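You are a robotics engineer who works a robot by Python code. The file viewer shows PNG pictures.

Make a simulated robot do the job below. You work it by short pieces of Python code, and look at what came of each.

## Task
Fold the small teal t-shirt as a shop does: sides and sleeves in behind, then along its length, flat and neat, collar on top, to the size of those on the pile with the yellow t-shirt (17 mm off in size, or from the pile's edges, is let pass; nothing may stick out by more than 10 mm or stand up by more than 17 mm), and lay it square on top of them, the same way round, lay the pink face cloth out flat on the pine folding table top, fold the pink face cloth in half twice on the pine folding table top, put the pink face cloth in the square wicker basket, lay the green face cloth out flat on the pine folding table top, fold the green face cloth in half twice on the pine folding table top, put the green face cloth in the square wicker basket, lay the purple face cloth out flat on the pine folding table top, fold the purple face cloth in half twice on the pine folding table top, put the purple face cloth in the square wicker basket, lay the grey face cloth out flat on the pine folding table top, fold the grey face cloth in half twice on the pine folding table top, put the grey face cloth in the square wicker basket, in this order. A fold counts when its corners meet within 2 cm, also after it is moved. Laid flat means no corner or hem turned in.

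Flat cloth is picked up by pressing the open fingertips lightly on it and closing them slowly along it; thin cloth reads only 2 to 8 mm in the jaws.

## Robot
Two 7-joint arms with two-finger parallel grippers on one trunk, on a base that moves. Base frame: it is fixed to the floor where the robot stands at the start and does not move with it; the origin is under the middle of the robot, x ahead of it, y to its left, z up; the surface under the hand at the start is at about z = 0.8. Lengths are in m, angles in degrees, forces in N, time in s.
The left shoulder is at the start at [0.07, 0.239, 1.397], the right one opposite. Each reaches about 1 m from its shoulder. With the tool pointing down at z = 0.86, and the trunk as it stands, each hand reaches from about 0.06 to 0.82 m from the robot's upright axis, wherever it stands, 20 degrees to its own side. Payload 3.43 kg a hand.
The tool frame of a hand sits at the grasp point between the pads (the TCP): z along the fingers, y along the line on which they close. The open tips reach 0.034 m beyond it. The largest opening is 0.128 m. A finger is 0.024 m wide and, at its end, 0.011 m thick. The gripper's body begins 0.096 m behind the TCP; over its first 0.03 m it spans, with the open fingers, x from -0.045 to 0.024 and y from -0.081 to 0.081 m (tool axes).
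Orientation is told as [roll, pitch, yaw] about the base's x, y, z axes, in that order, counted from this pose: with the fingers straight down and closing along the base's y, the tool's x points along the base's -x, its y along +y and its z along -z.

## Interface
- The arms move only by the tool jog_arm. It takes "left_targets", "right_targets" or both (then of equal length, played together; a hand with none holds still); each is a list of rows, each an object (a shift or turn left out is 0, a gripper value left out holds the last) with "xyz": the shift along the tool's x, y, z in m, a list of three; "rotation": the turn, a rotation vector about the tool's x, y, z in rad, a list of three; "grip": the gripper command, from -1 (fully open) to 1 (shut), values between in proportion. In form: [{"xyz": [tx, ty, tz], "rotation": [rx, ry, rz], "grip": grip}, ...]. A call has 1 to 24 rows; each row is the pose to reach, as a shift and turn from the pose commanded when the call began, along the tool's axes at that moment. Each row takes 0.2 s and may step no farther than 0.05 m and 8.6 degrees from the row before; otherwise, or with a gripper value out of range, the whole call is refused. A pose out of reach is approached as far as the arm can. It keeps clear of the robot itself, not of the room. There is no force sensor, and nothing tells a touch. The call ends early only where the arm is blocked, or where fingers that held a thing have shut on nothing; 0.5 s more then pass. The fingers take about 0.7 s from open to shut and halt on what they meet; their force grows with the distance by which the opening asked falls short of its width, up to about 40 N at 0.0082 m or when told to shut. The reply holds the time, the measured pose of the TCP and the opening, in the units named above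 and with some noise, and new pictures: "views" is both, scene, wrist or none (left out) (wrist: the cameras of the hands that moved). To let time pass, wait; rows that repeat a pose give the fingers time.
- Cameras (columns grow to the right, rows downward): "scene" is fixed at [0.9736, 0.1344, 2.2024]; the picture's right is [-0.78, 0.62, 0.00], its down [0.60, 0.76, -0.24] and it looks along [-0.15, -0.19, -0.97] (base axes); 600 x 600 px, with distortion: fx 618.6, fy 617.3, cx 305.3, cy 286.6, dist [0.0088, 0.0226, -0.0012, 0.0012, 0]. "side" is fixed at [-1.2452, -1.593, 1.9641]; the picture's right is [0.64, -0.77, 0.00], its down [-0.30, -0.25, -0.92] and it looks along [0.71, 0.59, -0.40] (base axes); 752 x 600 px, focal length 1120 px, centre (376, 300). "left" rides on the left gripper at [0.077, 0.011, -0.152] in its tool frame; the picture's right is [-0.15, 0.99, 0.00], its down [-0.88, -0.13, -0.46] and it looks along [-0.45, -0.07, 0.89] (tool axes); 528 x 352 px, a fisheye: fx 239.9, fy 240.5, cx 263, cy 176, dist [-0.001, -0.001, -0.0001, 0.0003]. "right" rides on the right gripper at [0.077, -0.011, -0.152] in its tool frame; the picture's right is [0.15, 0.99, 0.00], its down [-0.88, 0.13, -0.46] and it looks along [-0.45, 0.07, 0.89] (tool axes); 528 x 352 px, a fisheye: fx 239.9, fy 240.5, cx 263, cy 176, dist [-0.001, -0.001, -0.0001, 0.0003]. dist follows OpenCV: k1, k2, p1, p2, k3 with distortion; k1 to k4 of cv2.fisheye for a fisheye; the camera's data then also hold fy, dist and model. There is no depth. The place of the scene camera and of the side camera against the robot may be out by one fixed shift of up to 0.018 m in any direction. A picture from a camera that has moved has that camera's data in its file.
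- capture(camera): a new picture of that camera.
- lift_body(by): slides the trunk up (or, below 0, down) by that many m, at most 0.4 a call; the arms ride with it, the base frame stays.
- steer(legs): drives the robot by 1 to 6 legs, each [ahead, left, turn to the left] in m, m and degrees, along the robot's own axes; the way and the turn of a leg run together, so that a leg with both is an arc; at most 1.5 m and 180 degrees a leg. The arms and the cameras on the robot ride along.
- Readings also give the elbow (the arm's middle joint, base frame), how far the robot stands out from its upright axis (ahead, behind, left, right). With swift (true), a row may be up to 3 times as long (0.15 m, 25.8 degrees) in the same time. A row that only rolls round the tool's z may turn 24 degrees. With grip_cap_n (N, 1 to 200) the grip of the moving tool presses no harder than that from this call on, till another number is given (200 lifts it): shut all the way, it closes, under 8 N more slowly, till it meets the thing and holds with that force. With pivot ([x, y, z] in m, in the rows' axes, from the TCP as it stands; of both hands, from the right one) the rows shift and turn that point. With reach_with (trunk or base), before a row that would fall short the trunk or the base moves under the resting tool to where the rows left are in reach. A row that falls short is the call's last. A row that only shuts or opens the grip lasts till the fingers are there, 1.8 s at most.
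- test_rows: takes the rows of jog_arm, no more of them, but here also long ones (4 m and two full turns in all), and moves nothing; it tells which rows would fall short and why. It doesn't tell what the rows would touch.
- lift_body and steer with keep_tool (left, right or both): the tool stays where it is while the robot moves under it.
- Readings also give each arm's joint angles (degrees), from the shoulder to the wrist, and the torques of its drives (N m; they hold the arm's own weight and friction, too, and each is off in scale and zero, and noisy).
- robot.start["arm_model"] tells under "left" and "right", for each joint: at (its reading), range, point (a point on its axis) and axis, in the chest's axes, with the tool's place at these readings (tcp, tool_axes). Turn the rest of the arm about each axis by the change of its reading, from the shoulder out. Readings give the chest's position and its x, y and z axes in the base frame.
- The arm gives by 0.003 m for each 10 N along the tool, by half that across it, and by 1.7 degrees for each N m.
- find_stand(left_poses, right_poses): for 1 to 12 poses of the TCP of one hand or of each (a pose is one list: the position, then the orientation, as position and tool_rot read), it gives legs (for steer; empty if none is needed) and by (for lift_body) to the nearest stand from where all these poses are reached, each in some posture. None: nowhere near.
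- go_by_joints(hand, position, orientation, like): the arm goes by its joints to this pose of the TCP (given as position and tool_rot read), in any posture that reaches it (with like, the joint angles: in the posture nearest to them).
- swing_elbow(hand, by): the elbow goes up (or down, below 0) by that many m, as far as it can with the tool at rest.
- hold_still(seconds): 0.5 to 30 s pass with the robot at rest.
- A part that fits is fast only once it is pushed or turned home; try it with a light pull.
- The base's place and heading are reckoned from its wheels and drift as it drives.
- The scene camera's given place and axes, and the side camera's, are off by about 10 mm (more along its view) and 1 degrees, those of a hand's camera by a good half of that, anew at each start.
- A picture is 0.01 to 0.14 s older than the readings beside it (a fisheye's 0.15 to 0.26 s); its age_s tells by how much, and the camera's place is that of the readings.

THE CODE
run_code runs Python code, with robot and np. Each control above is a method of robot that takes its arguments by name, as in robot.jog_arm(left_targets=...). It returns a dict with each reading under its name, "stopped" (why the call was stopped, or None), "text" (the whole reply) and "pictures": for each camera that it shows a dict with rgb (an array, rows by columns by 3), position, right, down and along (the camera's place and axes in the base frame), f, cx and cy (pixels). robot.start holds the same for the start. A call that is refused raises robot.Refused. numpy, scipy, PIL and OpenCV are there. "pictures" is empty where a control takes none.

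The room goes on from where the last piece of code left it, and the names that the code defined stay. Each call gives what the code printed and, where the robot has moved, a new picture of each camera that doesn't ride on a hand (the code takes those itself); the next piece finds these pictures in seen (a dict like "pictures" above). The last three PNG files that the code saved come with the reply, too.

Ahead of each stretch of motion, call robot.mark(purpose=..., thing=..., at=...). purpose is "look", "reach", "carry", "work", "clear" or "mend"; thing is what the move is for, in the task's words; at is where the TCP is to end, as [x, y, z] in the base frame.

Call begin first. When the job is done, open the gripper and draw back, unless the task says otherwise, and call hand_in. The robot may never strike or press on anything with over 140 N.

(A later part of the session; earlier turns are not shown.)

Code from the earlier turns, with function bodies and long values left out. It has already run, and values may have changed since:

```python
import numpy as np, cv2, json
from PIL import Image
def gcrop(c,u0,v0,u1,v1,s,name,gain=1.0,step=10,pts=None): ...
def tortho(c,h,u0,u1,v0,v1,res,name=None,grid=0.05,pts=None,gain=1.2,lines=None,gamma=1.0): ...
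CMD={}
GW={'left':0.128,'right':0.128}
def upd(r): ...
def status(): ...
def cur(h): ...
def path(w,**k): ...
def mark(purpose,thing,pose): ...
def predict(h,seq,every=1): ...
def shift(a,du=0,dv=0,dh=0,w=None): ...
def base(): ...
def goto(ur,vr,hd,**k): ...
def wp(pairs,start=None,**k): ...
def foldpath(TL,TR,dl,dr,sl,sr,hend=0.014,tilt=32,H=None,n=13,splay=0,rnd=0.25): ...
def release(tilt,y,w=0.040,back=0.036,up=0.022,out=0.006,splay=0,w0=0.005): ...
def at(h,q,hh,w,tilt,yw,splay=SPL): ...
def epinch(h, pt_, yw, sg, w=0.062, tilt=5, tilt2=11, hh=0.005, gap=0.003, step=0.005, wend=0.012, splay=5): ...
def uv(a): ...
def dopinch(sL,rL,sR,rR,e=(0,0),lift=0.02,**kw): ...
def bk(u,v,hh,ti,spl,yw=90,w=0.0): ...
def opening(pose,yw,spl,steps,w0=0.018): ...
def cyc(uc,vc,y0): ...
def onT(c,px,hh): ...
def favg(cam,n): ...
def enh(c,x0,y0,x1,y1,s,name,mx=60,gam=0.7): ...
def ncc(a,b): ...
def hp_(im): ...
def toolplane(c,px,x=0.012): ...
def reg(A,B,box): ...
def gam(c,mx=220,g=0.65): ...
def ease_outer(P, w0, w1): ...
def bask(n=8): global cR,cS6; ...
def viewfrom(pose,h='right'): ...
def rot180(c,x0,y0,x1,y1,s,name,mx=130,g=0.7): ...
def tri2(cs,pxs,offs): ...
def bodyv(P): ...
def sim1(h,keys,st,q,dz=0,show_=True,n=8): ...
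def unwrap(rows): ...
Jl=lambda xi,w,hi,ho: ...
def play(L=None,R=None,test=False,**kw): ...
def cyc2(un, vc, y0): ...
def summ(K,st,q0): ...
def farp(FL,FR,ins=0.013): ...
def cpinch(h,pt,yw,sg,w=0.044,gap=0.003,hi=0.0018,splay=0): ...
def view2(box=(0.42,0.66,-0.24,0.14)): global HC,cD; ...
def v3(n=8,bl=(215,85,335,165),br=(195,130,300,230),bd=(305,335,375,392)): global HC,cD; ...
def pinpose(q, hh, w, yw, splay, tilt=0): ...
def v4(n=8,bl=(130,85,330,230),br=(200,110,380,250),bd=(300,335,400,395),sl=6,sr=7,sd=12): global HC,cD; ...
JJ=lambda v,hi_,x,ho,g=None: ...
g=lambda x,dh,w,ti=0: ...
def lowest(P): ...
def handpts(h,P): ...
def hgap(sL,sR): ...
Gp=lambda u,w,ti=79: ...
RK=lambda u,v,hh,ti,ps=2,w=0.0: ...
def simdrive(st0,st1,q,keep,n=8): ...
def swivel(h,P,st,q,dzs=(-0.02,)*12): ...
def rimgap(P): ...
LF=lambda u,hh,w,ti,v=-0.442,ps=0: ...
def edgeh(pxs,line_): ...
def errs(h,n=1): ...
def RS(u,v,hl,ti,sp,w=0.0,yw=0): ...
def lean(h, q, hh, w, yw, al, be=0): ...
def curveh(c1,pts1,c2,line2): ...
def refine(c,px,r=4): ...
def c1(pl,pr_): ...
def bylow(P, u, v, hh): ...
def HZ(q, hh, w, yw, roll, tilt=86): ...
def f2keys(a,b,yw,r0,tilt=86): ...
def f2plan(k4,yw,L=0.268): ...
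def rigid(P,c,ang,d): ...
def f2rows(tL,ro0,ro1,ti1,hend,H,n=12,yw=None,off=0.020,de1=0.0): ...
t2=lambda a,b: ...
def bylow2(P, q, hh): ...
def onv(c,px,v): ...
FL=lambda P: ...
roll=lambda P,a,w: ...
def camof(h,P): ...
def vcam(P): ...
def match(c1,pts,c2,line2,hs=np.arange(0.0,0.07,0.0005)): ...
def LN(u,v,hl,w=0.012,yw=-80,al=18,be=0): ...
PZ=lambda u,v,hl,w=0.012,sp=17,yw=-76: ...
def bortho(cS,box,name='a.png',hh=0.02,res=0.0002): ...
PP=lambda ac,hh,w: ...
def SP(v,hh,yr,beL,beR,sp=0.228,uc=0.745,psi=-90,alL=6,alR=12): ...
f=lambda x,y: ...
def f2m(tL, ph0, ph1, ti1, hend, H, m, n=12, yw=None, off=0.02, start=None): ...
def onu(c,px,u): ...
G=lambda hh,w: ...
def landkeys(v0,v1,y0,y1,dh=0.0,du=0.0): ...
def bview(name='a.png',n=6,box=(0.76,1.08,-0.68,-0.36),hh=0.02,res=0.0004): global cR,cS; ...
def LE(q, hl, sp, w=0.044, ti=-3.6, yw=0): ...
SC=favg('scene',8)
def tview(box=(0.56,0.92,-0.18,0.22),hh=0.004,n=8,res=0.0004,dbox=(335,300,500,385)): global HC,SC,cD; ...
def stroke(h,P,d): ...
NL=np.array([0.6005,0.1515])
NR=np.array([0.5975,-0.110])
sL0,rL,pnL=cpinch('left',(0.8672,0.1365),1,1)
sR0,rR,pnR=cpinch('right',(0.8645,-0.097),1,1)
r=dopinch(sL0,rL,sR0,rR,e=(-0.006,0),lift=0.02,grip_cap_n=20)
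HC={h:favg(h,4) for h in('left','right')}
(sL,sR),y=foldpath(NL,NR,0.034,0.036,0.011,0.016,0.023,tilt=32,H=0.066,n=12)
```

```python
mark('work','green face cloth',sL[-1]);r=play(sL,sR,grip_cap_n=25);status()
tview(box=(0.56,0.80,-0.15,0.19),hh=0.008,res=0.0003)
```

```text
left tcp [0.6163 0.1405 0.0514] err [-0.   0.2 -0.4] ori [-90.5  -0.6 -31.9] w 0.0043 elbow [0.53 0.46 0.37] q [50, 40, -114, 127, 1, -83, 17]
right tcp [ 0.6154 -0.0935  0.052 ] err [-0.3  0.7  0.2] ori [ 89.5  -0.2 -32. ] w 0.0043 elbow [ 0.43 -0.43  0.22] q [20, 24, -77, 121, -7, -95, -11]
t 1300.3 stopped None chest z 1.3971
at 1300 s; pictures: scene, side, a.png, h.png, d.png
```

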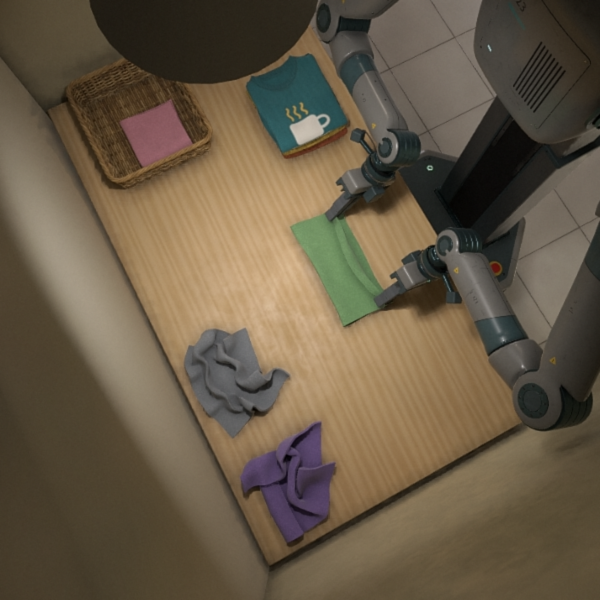

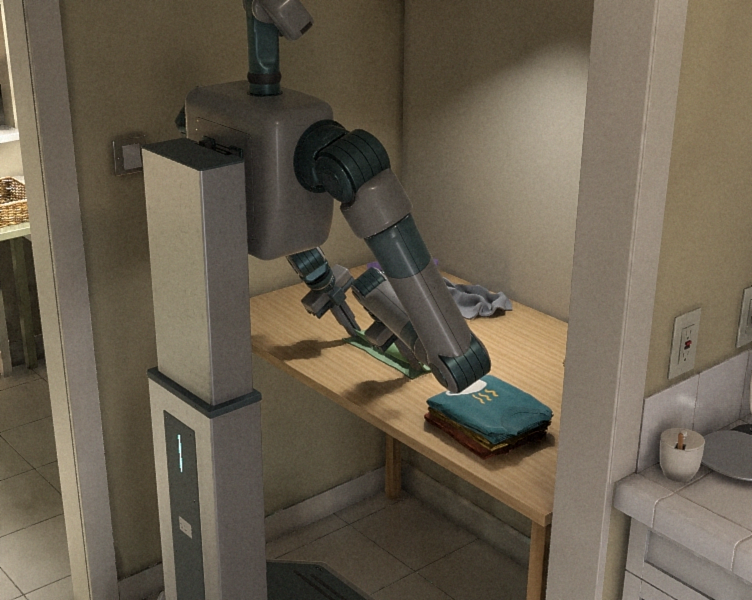

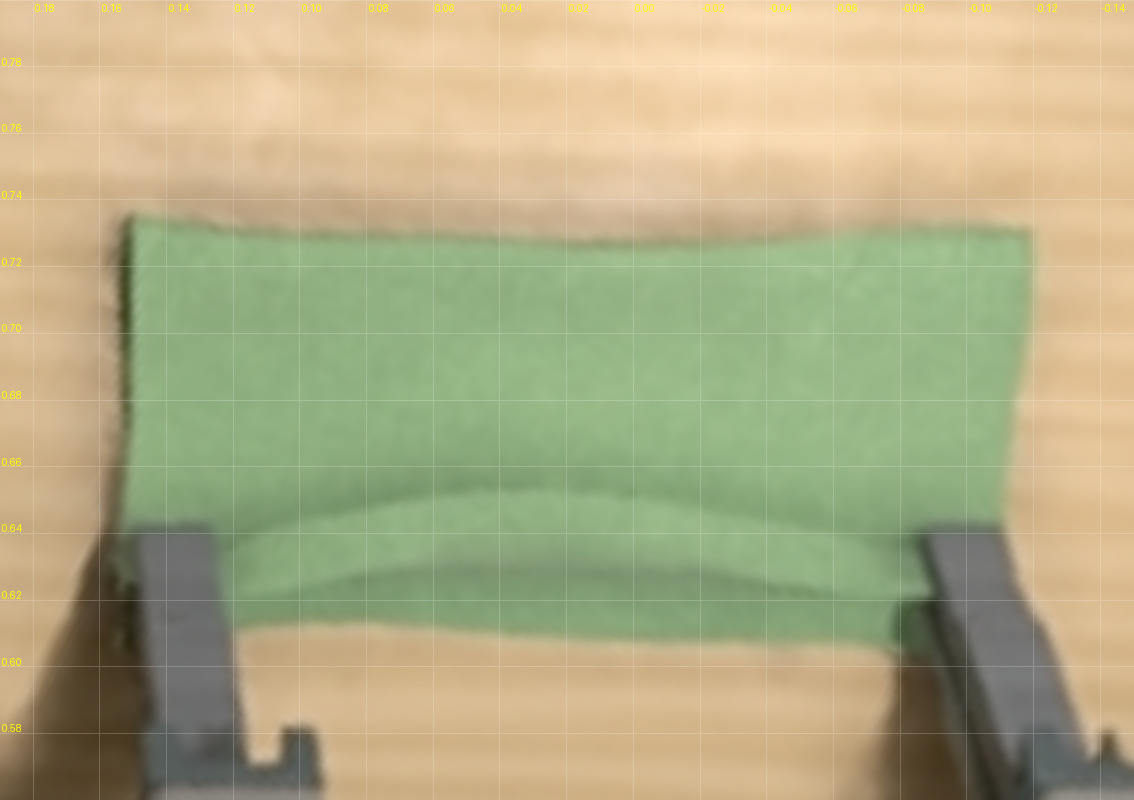

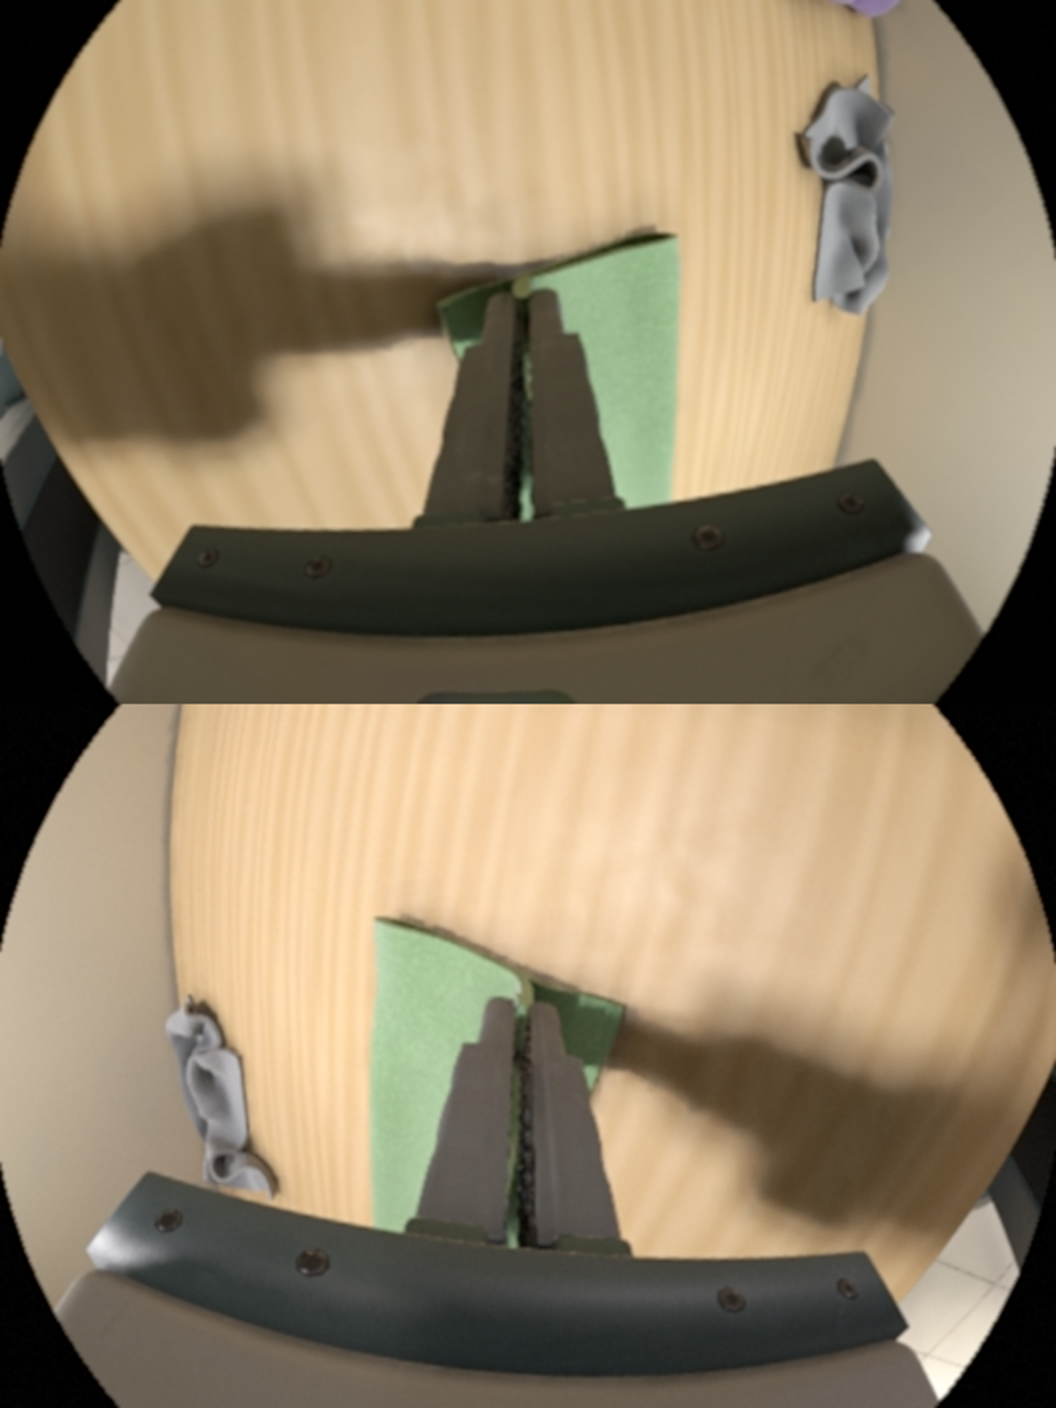

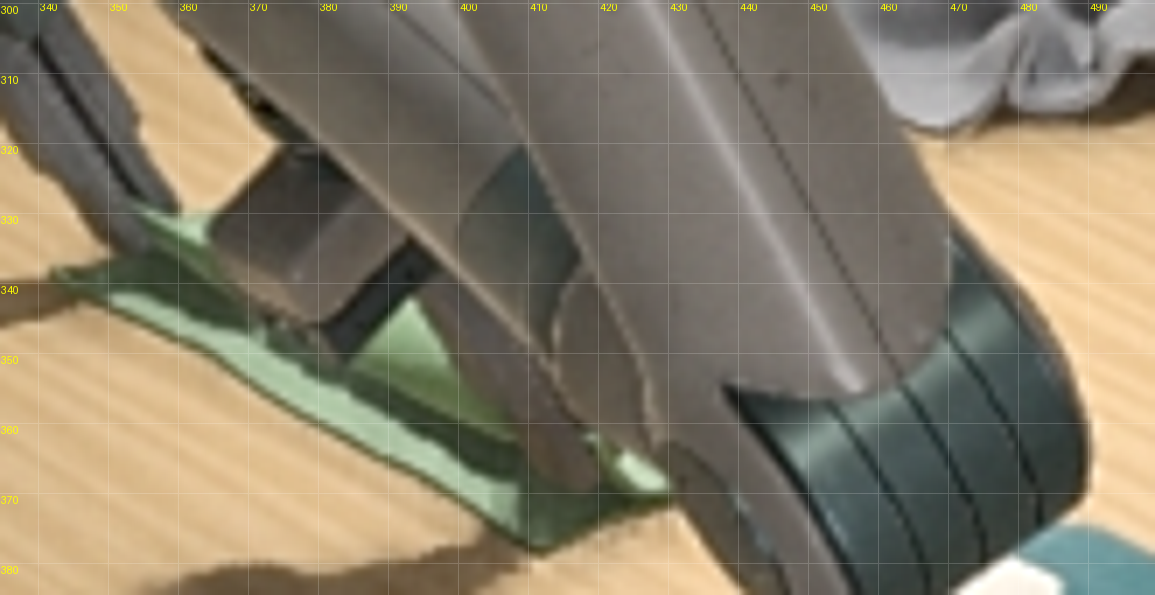

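```python
L0=shift(cur('left'),-0.003);R0_=cur('right')
sL=[L0,shift(L0,dh=-0.005),shift(L0,dh=-0.0085)];sR=[R0_,shift(R0_,dh=-0.005),shift(R0_,dh=-0.0085)]
def release_from(Ls,Rs,*a,**k):
    keep=dict(CMD),dict(GW)
    CMD['left']=Ls[:2];CMD['right']=Rs[:2]
    try: return release(*a,**k)
    finally: CMD.update(keep[0])
rl,rr=release_from(sL[-1],sR[-1],32,y,w=0.044,back=0.042,up=0.020,out=0.002)
predict('left',sL+rl);predict('right',sR+rr)
mark('clear','green face cloth',rl[-1]);r=play(sL+rl,sR+rr,grip_cap_n=25);status()
tview(box=(0.56,0.80,-0.15,0.19),hh=0.008,res=0.0003)
```

```text
left elbow v range 0.46 0.47 h min 0.36 end [0.53 0.47 0.37] q [51, 42, -114, 135, 2, -90, 17] res 0.0001
right elbow v range -0.43 -0.42 h min 0.22 end [ 0.43 -0.42  0.22] q [19, 24, -77, 128, -7, -103, -12] res 0.0001
left tcp [0.5886 0.1437 0.0931] err [ 0.6  1.1 -0.6] ori [-90.5  -0.7 -32. ] w 0.0438 elbow [0.53 0.47 0.37] q [50, 42, -114, 136, 1, -90, 17]
right tcp [ 0.5903 -0.0958  0.0941] err [0.1 0.1 0.4] ori [ 89.5  -0.2 -32. ] w 0.0441 elbow [ 0.43 -0.42  0.22] q [19, 24, -77, 129, -8, -104, -13]
t 1302.8 stopped None chest z 1.3957
at 1303 s; pictures: scene, side, a.png, h.png, d.png
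```

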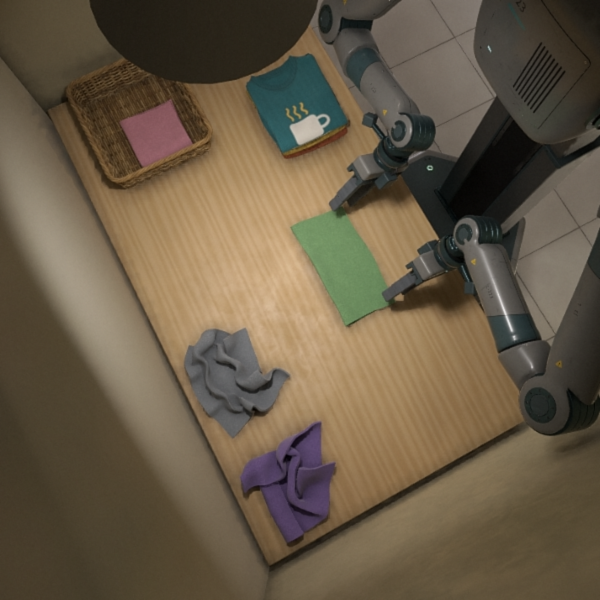

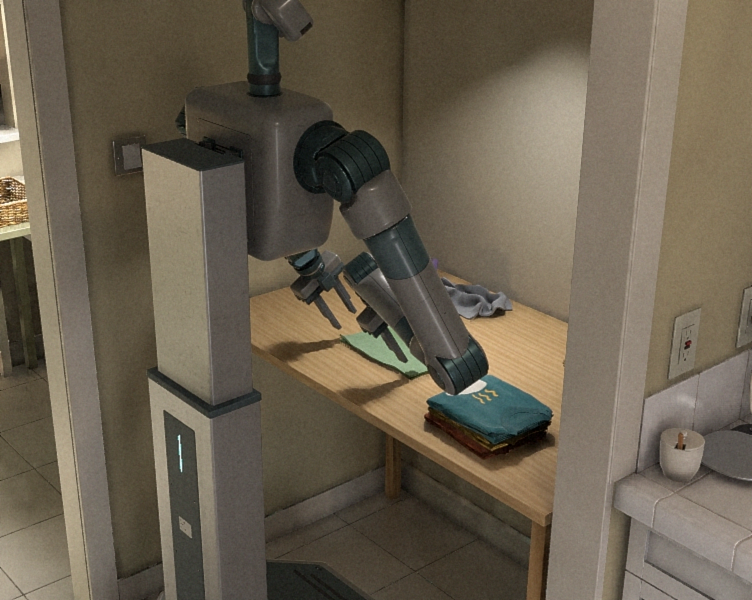

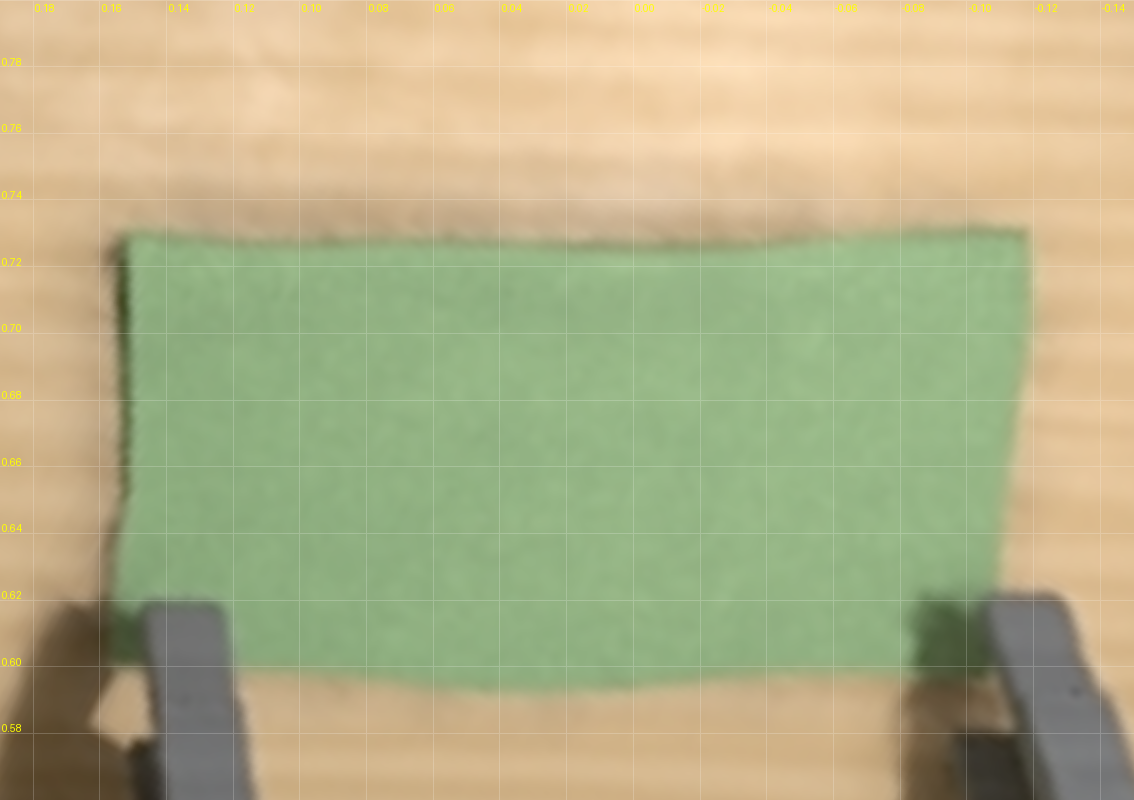

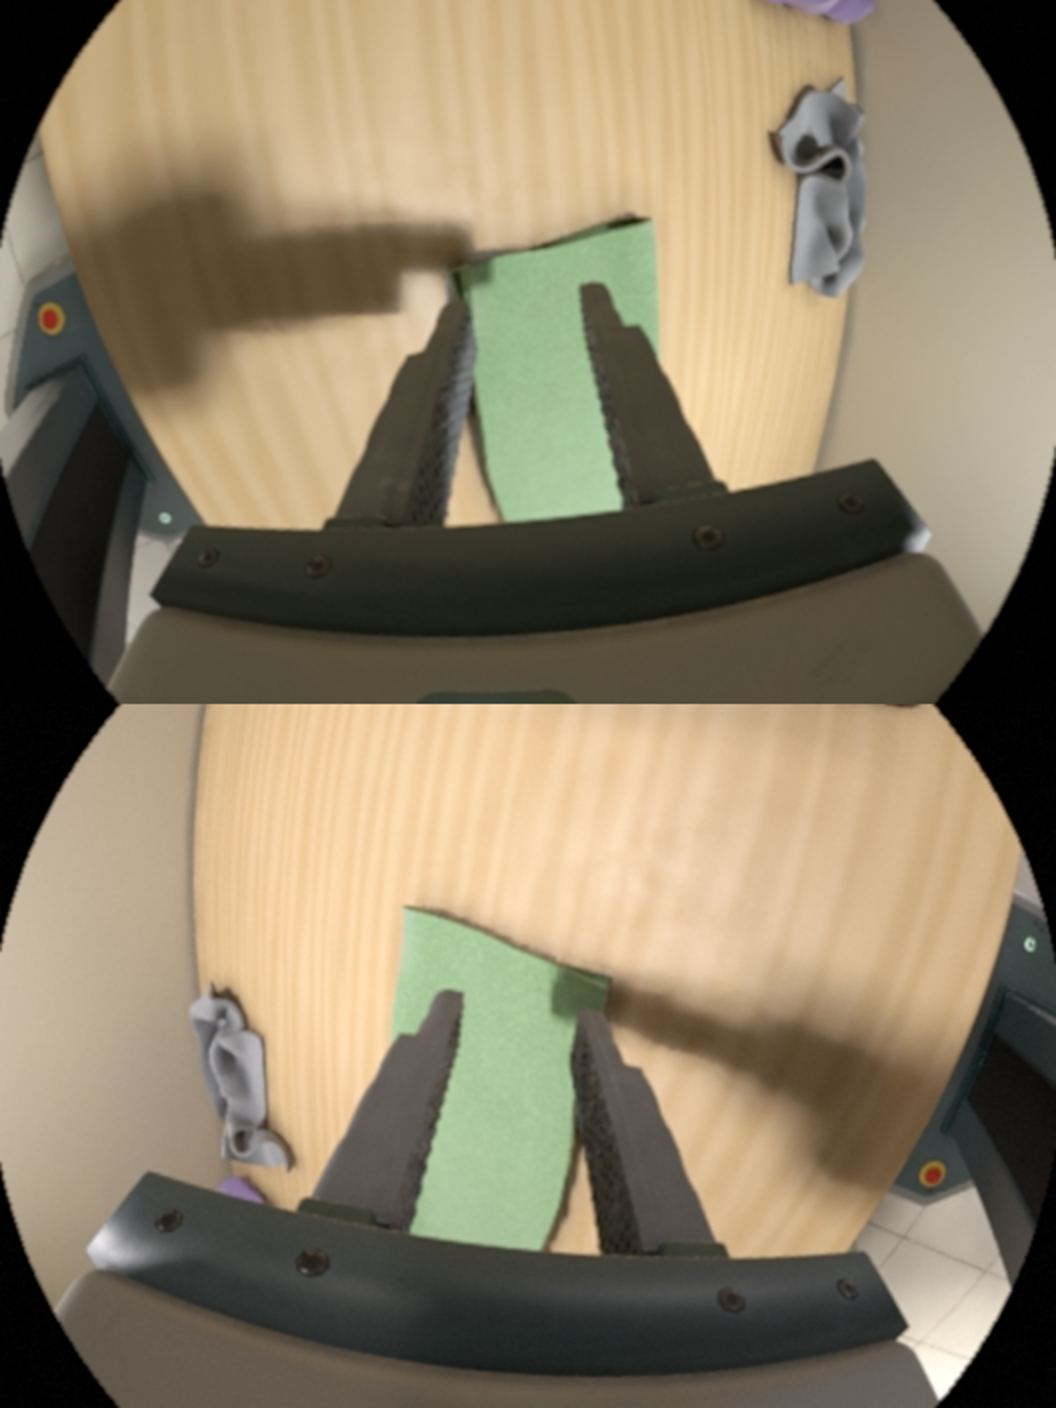

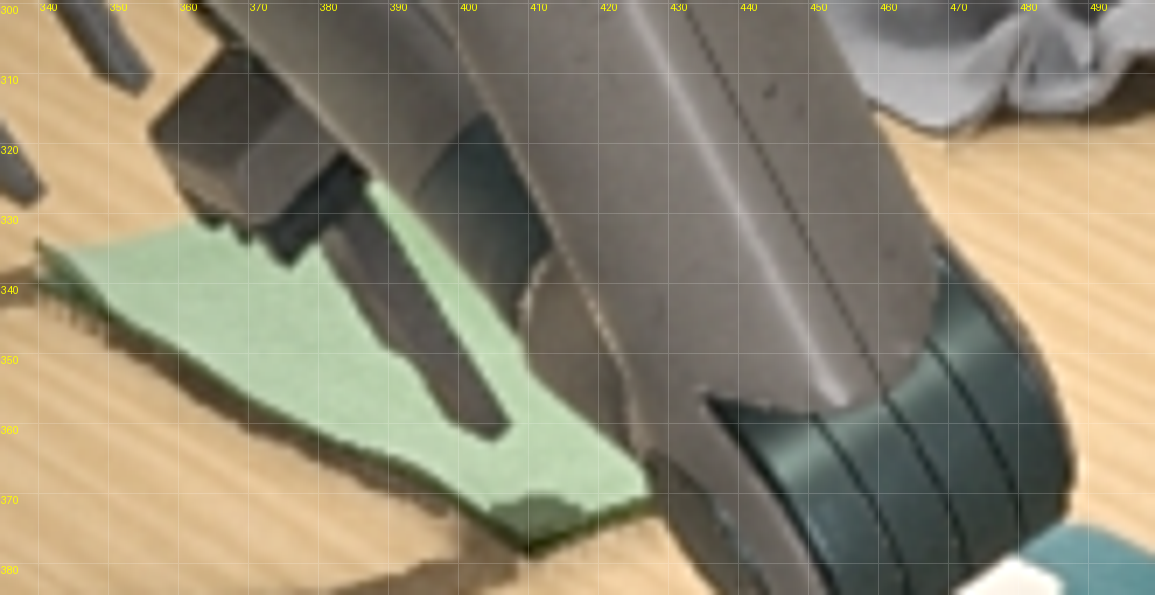

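```python
HC={h:favg(h,8) for h in('left','right')}
gcrop(gam(HC['left'],170,0.7),215,115,275,160,14,'a.png',1.0,5);gcrop(gam(HC['right'],170,0.7),265,120,325,165,14,'b.png',1.0,5)
for h,px,hh in(('left',(230,134),0.012),('left',(325,110),0.008),('right',(305,137),0.008),('right',(203,101),0.008)): print(h,onT(HC[h],px,hh).round(4))
```

```text
left [0.6023 0.1549 0.012 ]
left [0.7355 0.1467 0.008 ]
right [ 0.593  -0.1114  0.008 ]
right [ 0.7279 -0.1189  0.008 ]
at 1303 s; pictures: a.png, b.png
```

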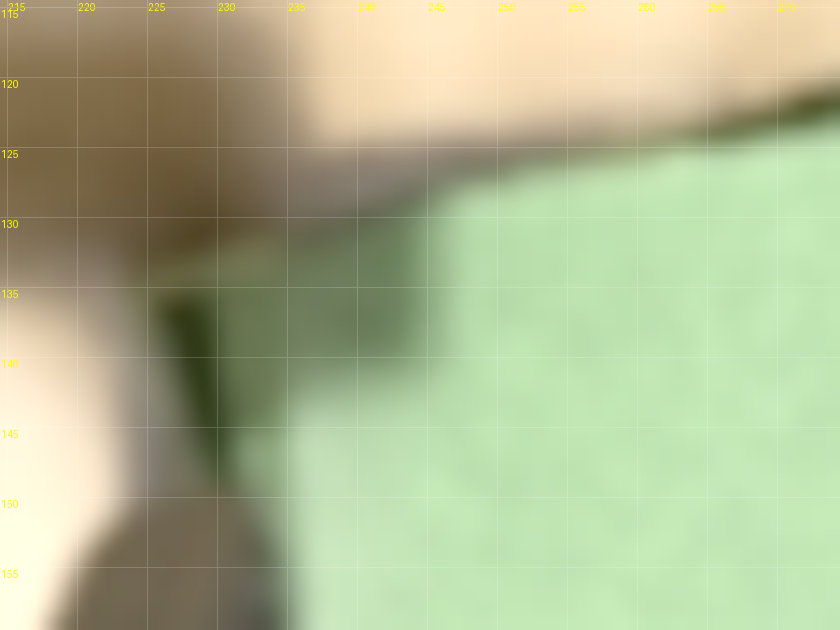

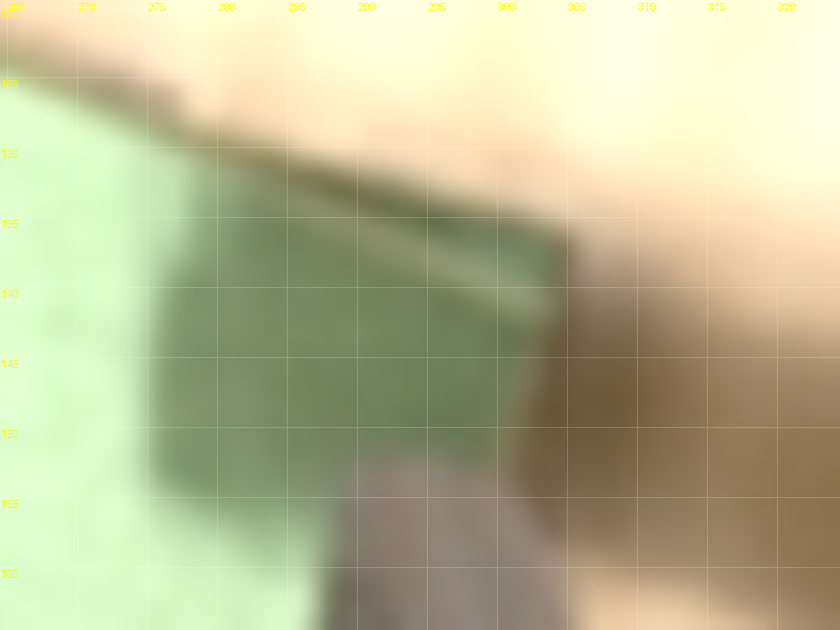

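```python
import linecache
ks=[k for k in linecache.cache if not k.endswith('.py')]
print(len(ks),ks[-3:])
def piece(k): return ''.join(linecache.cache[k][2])
idx=[i for i,k in enumerate(ks) if 'f2m(' in piece(k) or 'f2rows(' in piece(k)]
print(idx)
```

```text
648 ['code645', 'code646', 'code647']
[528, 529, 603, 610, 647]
at 1303 s; pictures: none, as the robot has not moved
```

```python
kR0=np.array([0.5955,-0.110]);y0=-1.1;YS=-7;e1=uv(YS);e2=uv(YS+90)
PL=at('left',kR0+uv(y0)*0.063+uv(y0+90)*0.212,0.0072,0.058,0,y0,0);PR=at('right',kR0+uv(y0)*0.063+uv(y0+90)*0.05,0.0072,0.058,0,y0,0)
sL,sR=wp([(shift(PL,dh=0.04),shift(PR,dh=0.04)),(shift(PL,dh=0.004),shift(PR,dh=0.004))],step=0.022,ang=6.5);sL+=[PL];sR+=[PR]
d=(-0.0445,-0.080)
for t in (0.1,0.3,0.55,0.8,0.94,1.0):
    sL.append(rigid(PL,kR0,(YS-y0)*t,np.array(d)*t));sR.append(rigid(PR,kR0,(YS-y0)*t,np.array(d)*t))
EL=predict('left',sL);ER=predict('right',sR);print(hgap(sL,sR).min(),len(sL),base());r=play(sL,sR,test=True)
```

```text
left elbow v range 0.33 0.46 h min 0.38 end [0.63 0.33 0.39] q [60, 21, -106, 106, 55, -74, -4] res 0.0002
right elbow v range -0.44 -0.35 h min 0.22 end [ 0.45 -0.44  0.23] q [21, 25, -56, 113, 32, -102, -21] res 0.0001
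0.072 15 (np.float64(0.21320285592694943), np.float64(-0.04197872931262631), np.float64(0.6525696416601701))
test 15 rows: every row is in reach
at 1303 s; pictures: scene, side
```

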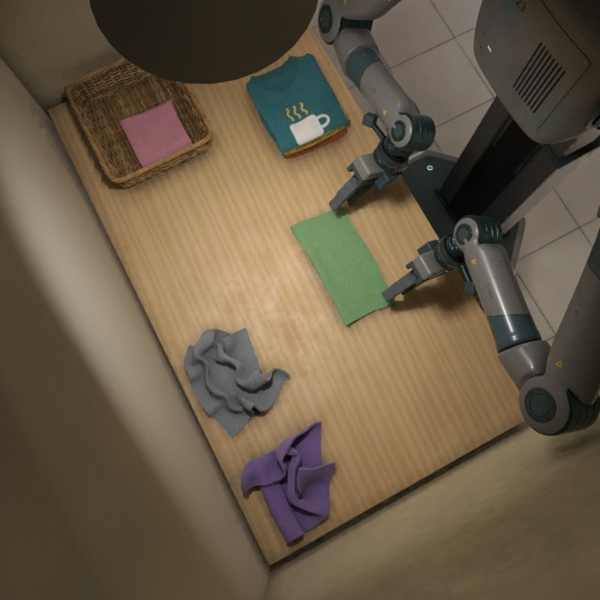

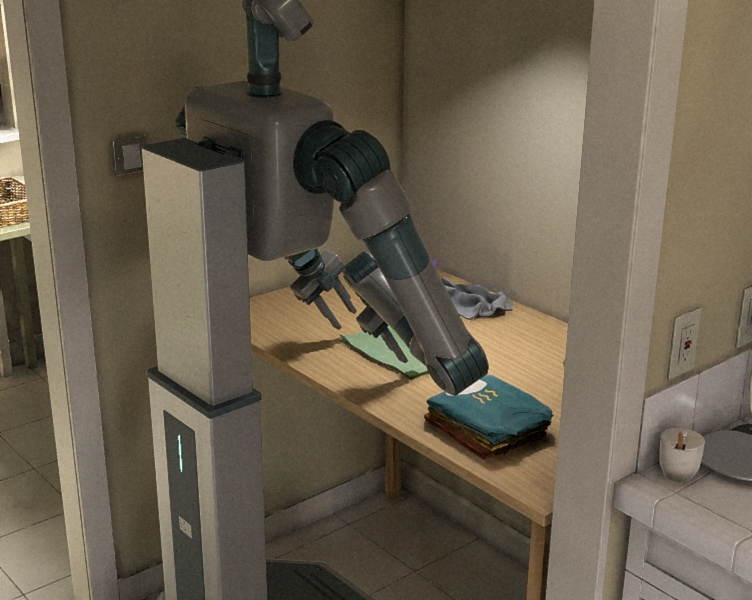

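```python
mark('work','green face cloth',shift(sL[-1],-0.151))
r=play(sL,sR);status()
b0=base();goto(b0[0]-0.151,b0[1],0.75);status()
HC={h:favg(h,8) for h in('left','right')};cS=favg('scene',12)
tortho(gam(cS,215,1.0),0.008,0.36,0.60,-0.28,0.12,0.0003,'a.png',gain=1.0,grid=0.01)
gcrop(gam(HC['left'],210,0.75),140,60,380,220,4,'e.png',1.0,10)
gcrop(gam(HC['right'],210,0.75),140,60,380,220,4,'f.png',1.0,10)
```

```text
left tcp [0.6399 0.0128 0.0429] err [0.5 0.1 1.7] ori [-97.    0.2  -0.1] w 0.0577 elbow [0.63 0.33 0.39] q [60, 22, -106, 107, 54, -75, -4]
right tcp [ 0.6205 -0.1465  0.0435] err [0.9 1.6 2.3] ori [83.1  0.3  0.1] w 0.0583 elbow [ 0.45 -0.44  0.23] q [21, 26, -56, 114, 32, -102, -20]
t 1306.4 stopped None chest z 1.3967
base [ 0.059  -0.0408  0.6526] None
left tcp [0.4847 0.0128 0.0437] err [0. 0. 0.] ori [-96.9   0.1  -0.4] w 0.0577 elbow [0.48 0.33 0.39] q [60, 22, -106, 106, 54, -75, -4]
right tcp [ 0.4654 -0.1474  0.0442] err [0. 0. 0.] ori [83.2  0.1 -0.2] w 0.0583 elbow [ 0.3  -0.44  0.23] q [21, 26, -56, 114, 32, -102, -20]
t 1307.6 stopped None chest z 1.3968
at 1308 s; pictures: scene, side, a.png, e.png, f.png
```

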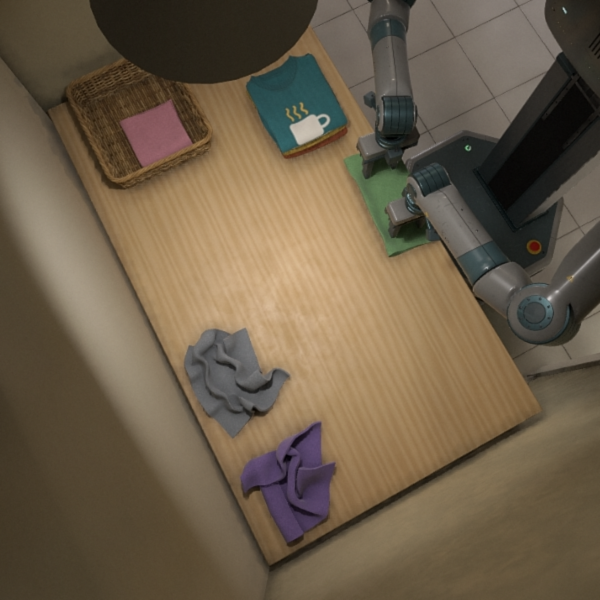

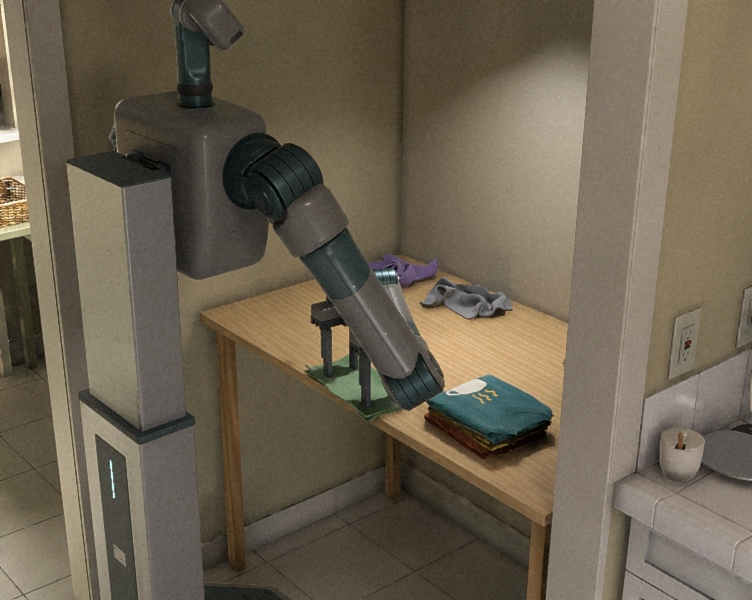

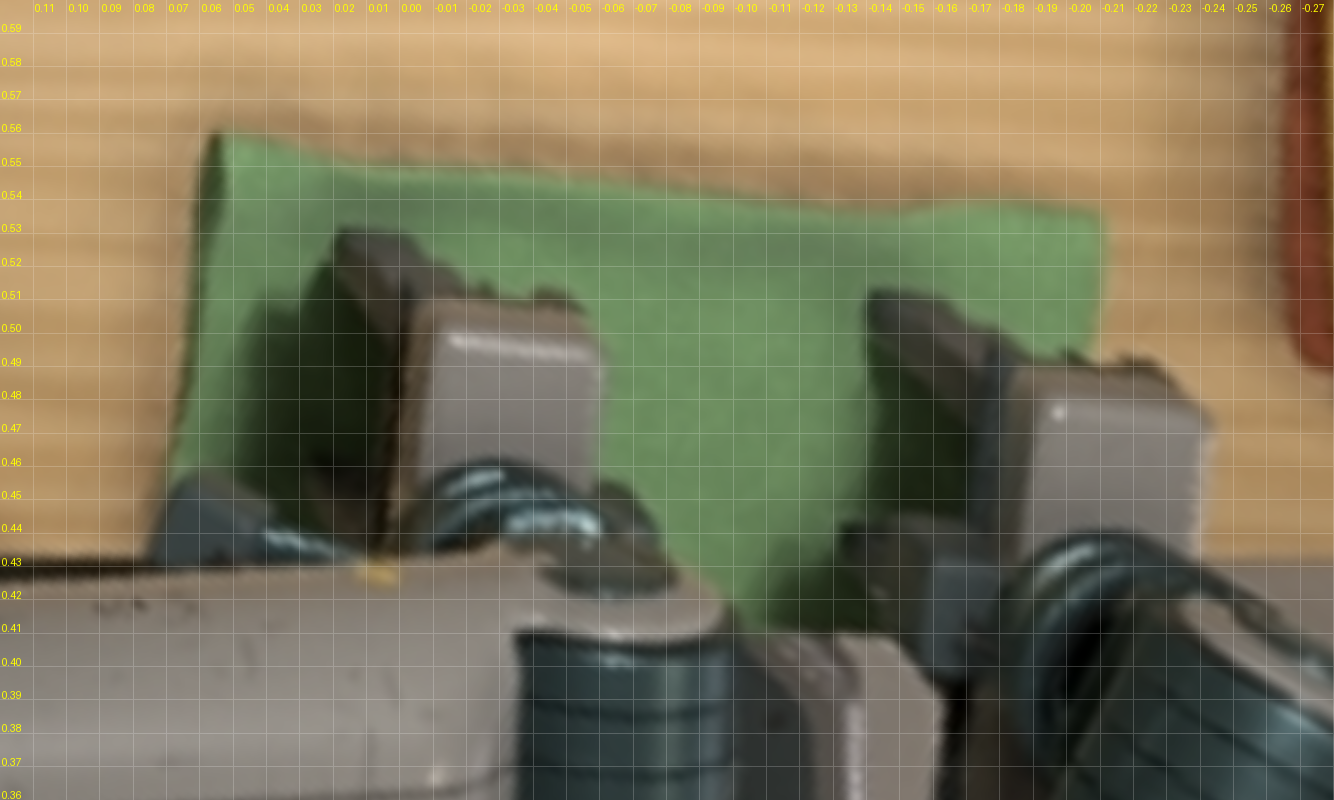

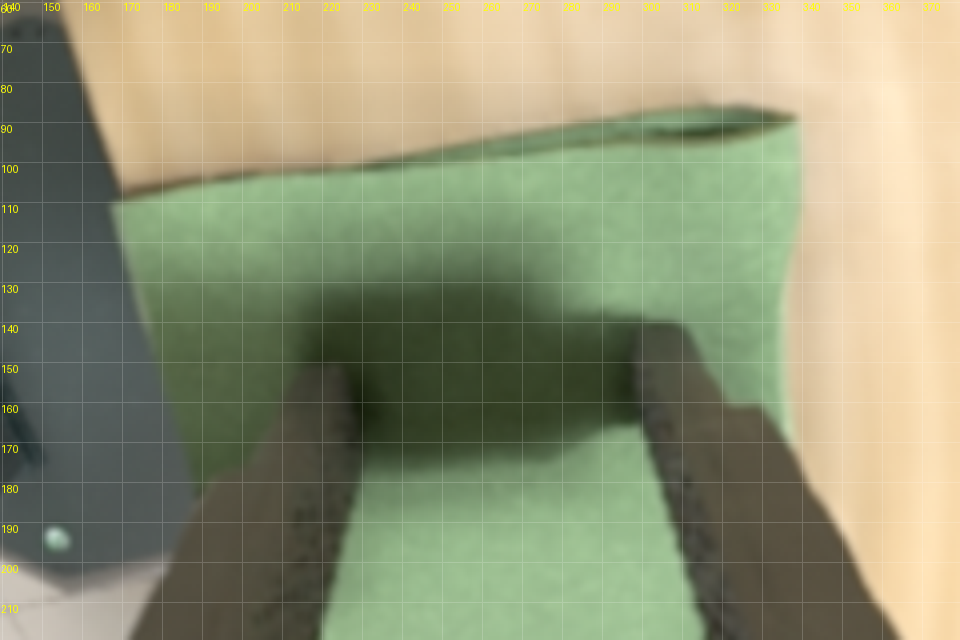

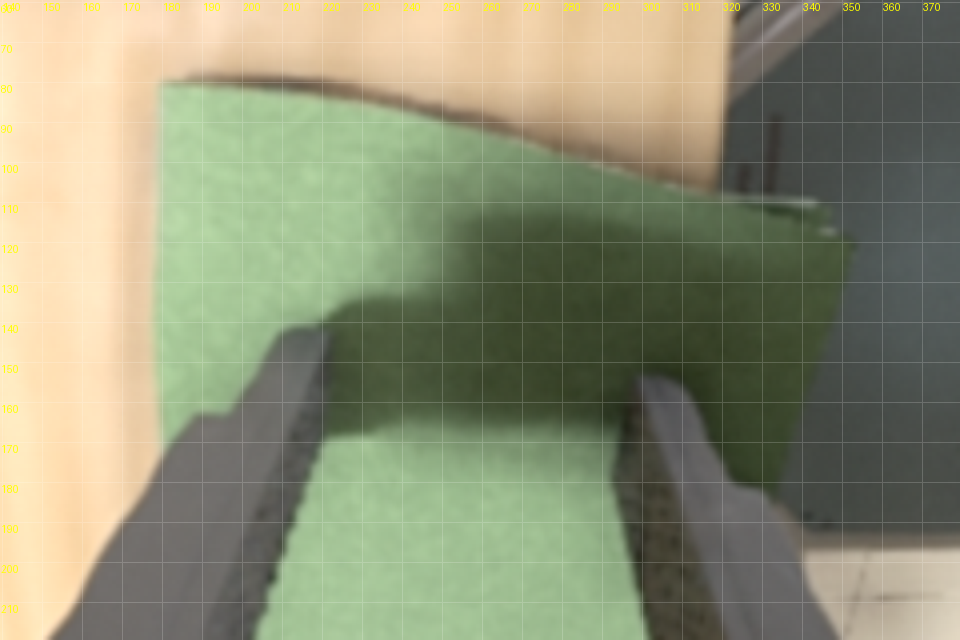

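```python
print('right bottom',onT(HC['right'],(346,110),0.001).round(4),'top',[onT(HC['right'],(353.5,119),h_).round(4) for h_ in(0.004,0.008)])
print('table edge R',onT(HC['right'],(319.5,100),0.0013).round(4),'L',onT(HC['left'],(167,100),0.0013).round(4))
print('crease R',onT(HC['right'],(179.5,79.5),0.010).round(4),'R edge',onT(HC['right'],(215,80),0.006).round(4),onT(HC['right'],(235,83),0.006).round(4))
print('left top',onT(HC['left'],(167.5,110),0.008).round(4),'crease L',onT(HC['left'],(339,89),0.010).round(4),'L edge',onT(HC['left'],(295,88),0.004).round(4),onT(HC['left'],(295,95),0.012).round(4))
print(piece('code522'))
```

```text
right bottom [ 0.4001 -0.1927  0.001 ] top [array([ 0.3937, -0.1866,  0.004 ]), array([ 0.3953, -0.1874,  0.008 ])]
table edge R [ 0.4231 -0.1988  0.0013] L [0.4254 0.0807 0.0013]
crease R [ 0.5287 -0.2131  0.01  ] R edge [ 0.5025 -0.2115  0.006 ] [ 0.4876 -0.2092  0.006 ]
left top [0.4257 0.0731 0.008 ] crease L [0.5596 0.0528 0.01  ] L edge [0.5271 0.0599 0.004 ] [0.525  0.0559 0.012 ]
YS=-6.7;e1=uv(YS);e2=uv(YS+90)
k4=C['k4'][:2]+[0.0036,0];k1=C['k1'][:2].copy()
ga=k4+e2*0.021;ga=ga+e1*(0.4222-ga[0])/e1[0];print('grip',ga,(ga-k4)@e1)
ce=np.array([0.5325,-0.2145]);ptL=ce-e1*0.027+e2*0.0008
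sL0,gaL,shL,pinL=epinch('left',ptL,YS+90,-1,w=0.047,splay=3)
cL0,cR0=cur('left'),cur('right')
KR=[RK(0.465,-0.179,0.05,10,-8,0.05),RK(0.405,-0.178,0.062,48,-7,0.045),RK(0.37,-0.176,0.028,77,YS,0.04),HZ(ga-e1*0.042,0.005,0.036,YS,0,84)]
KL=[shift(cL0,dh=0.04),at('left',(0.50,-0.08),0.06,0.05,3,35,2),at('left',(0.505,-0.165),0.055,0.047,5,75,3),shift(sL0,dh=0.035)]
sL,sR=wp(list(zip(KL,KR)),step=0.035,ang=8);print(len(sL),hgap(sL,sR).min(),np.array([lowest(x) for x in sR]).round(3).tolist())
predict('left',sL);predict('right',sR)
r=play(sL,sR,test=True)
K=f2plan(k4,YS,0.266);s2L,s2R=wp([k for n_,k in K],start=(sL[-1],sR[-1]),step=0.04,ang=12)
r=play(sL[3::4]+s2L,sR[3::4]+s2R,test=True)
at 1308 s; pictures: none, as the robot has not moved
```

```python
kR=np.array([0.400,-0.190]);ga=kR+e2*0.021;ga=ga+e1*(0.4222-ga[0])/e1[0];print(ga)
ptF=np.array([0.5045,-0.2112]);stL,rowsL,endL,pinF=epinch('left',ptF,YS+90,-1,w=0.047,splay=3,step=0.0045)
cL0,cR0=cur('left'),cur('right')
KR=[RK(0.46,-0.155,0.05,10,-8,0.052),RK(0.405,-0.162,0.062,48,-7,0.048),RK(0.37,-0.166,0.028,77,YS,0.047),HZ(ga-e1*0.045,0.009,0.046,YS,0,84)]
KL=[shift(cL0,dh=0.04),at('left',(0.505,-0.025),0.06,0.05,3,28,2),at('left',(0.51,-0.125),0.06,0.047,5,68,3),shift(stL,dh=0.035)]
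sL,sR=wp(list(zip(KL,KR)),step=0.035,ang=8);print(len(sL),hgap(sL,sR),np.array([lowest(x) for x in sR]).round(3).tolist())
EL=predict('left',sL);ER=predict('right',sR);r=play(sL,sR,test=True)
```

```text
[ 0.4222     -0.17156811]
14 [0.075 0.072 0.061 0.05  0.036 0.051 0.071 0.084 0.087 0.086 0.092 0.104
 0.113 0.115] [[0.423, -0.157, 0.023], [0.418, -0.161, 0.036], [0.41, -0.164, 0.038], [0.402, -0.166, 0.037], [0.394, -0.168, 0.035], [0.386, -0.17, 0.032], [0.38, -0.171, 0.027], [0.375, -0.173, 0.021], [0.374, -0.15, 0.014], [0.371, -0.151, 0.006], [0.368, -0.152, -0.002], [0.368, -0.153, -0.011], [0.373, -0.154, -0.02], [0.375, -0.154, -0.025]]
left elbow v range 0.12 0.34 h min 0.33 end [0.44 0.12 0.33] q [49, -7, -87, 81, 45, -95, 78] res 0.0
right elbow v range -0.47 -0.43 h min 0.2 end [ 0.13 -0.43  0.2 ] q [1, 25, -93, 92, -80, -98, 24] res 0.0001
test 14 rows: every row is in reach
at 1308 s; pictures: scene, side
```

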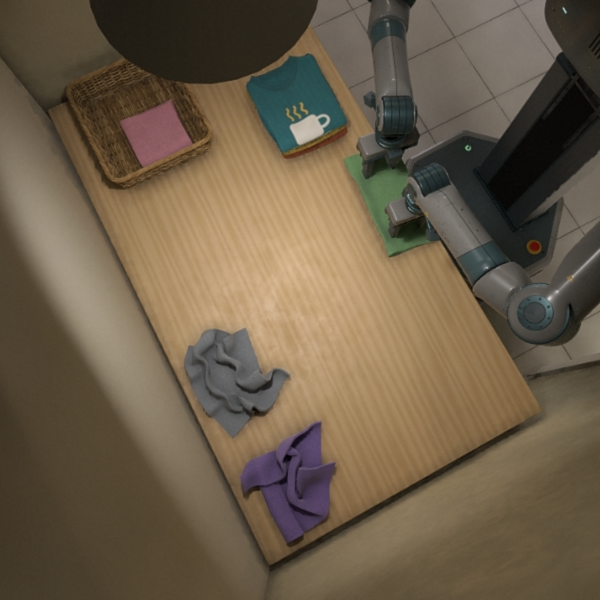

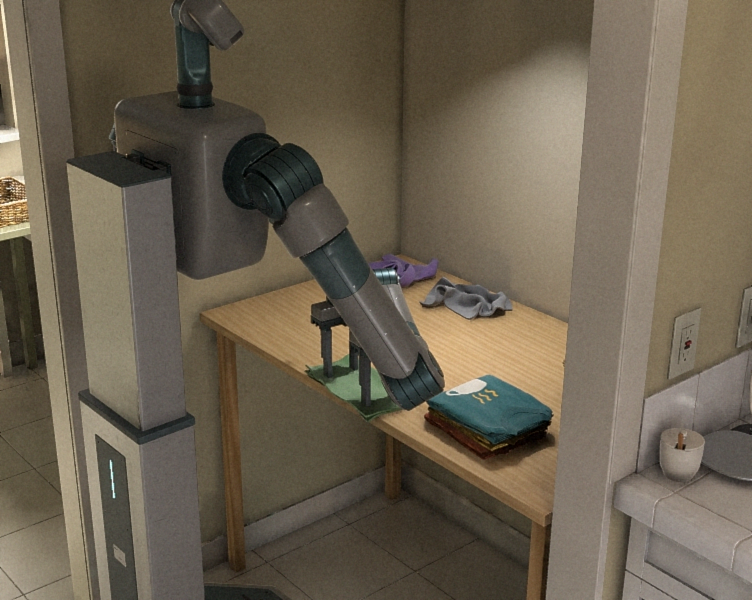

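```python
a=path([cL0]+KL,step=0.035,ang=8)
sL=[shift(cL0,dh=0.012),shift(cL0,dh=0.028)]+path([shift(cL0,dh=0.028),shift(cL0,0.004,0,0.045)]+KL[1:],step=0.035,ang=8)
print(len(sL),hgap(sL,sR))
if hgap(sL,sR).min()>0.045:
    mark('reach','green face cloth',HZ(ga,0.005,0,YS,0,86));r=play(sL,sR,grip_cap_n=20);status()
HC={h:favg(h,8) for h in('left','right')}
gcrop(gam(HC['left'],200,0.7),170,20,350,200,5,'e.png',1.0,10)
gcrop(gam(HC['right'],200,0.7),190,70,340,230,6,'f.png',1.0,10)
```

```text
15 [0.074 0.078 0.079 0.064 0.051 0.051 0.076 0.09  0.098 0.094 0.094 0.099
 0.106 0.113 0.115]
left tcp [ 0.508  -0.1936  0.0704] err [ 3.1 -0.1 -1.4] ori [-7.6  4.6 -3.4] w 0.0476 elbow [0.44 0.12 0.32] q [48, -6, -87, 82, 44, -96, 79]
right tcp [ 0.347  -0.1628  0.0118] err [ 3.1 -0.8 -0.8] ori [ 89.2  -7.  -83.7] w 0.0464 elbow [ 0.14 -0.43  0.2 ] q [0, 25, -94, 92, -81, -98, 24]
t 1312.3 stopped None chest z 1.3972
at 1312 s; pictures: scene, side, e.png, f.png
```

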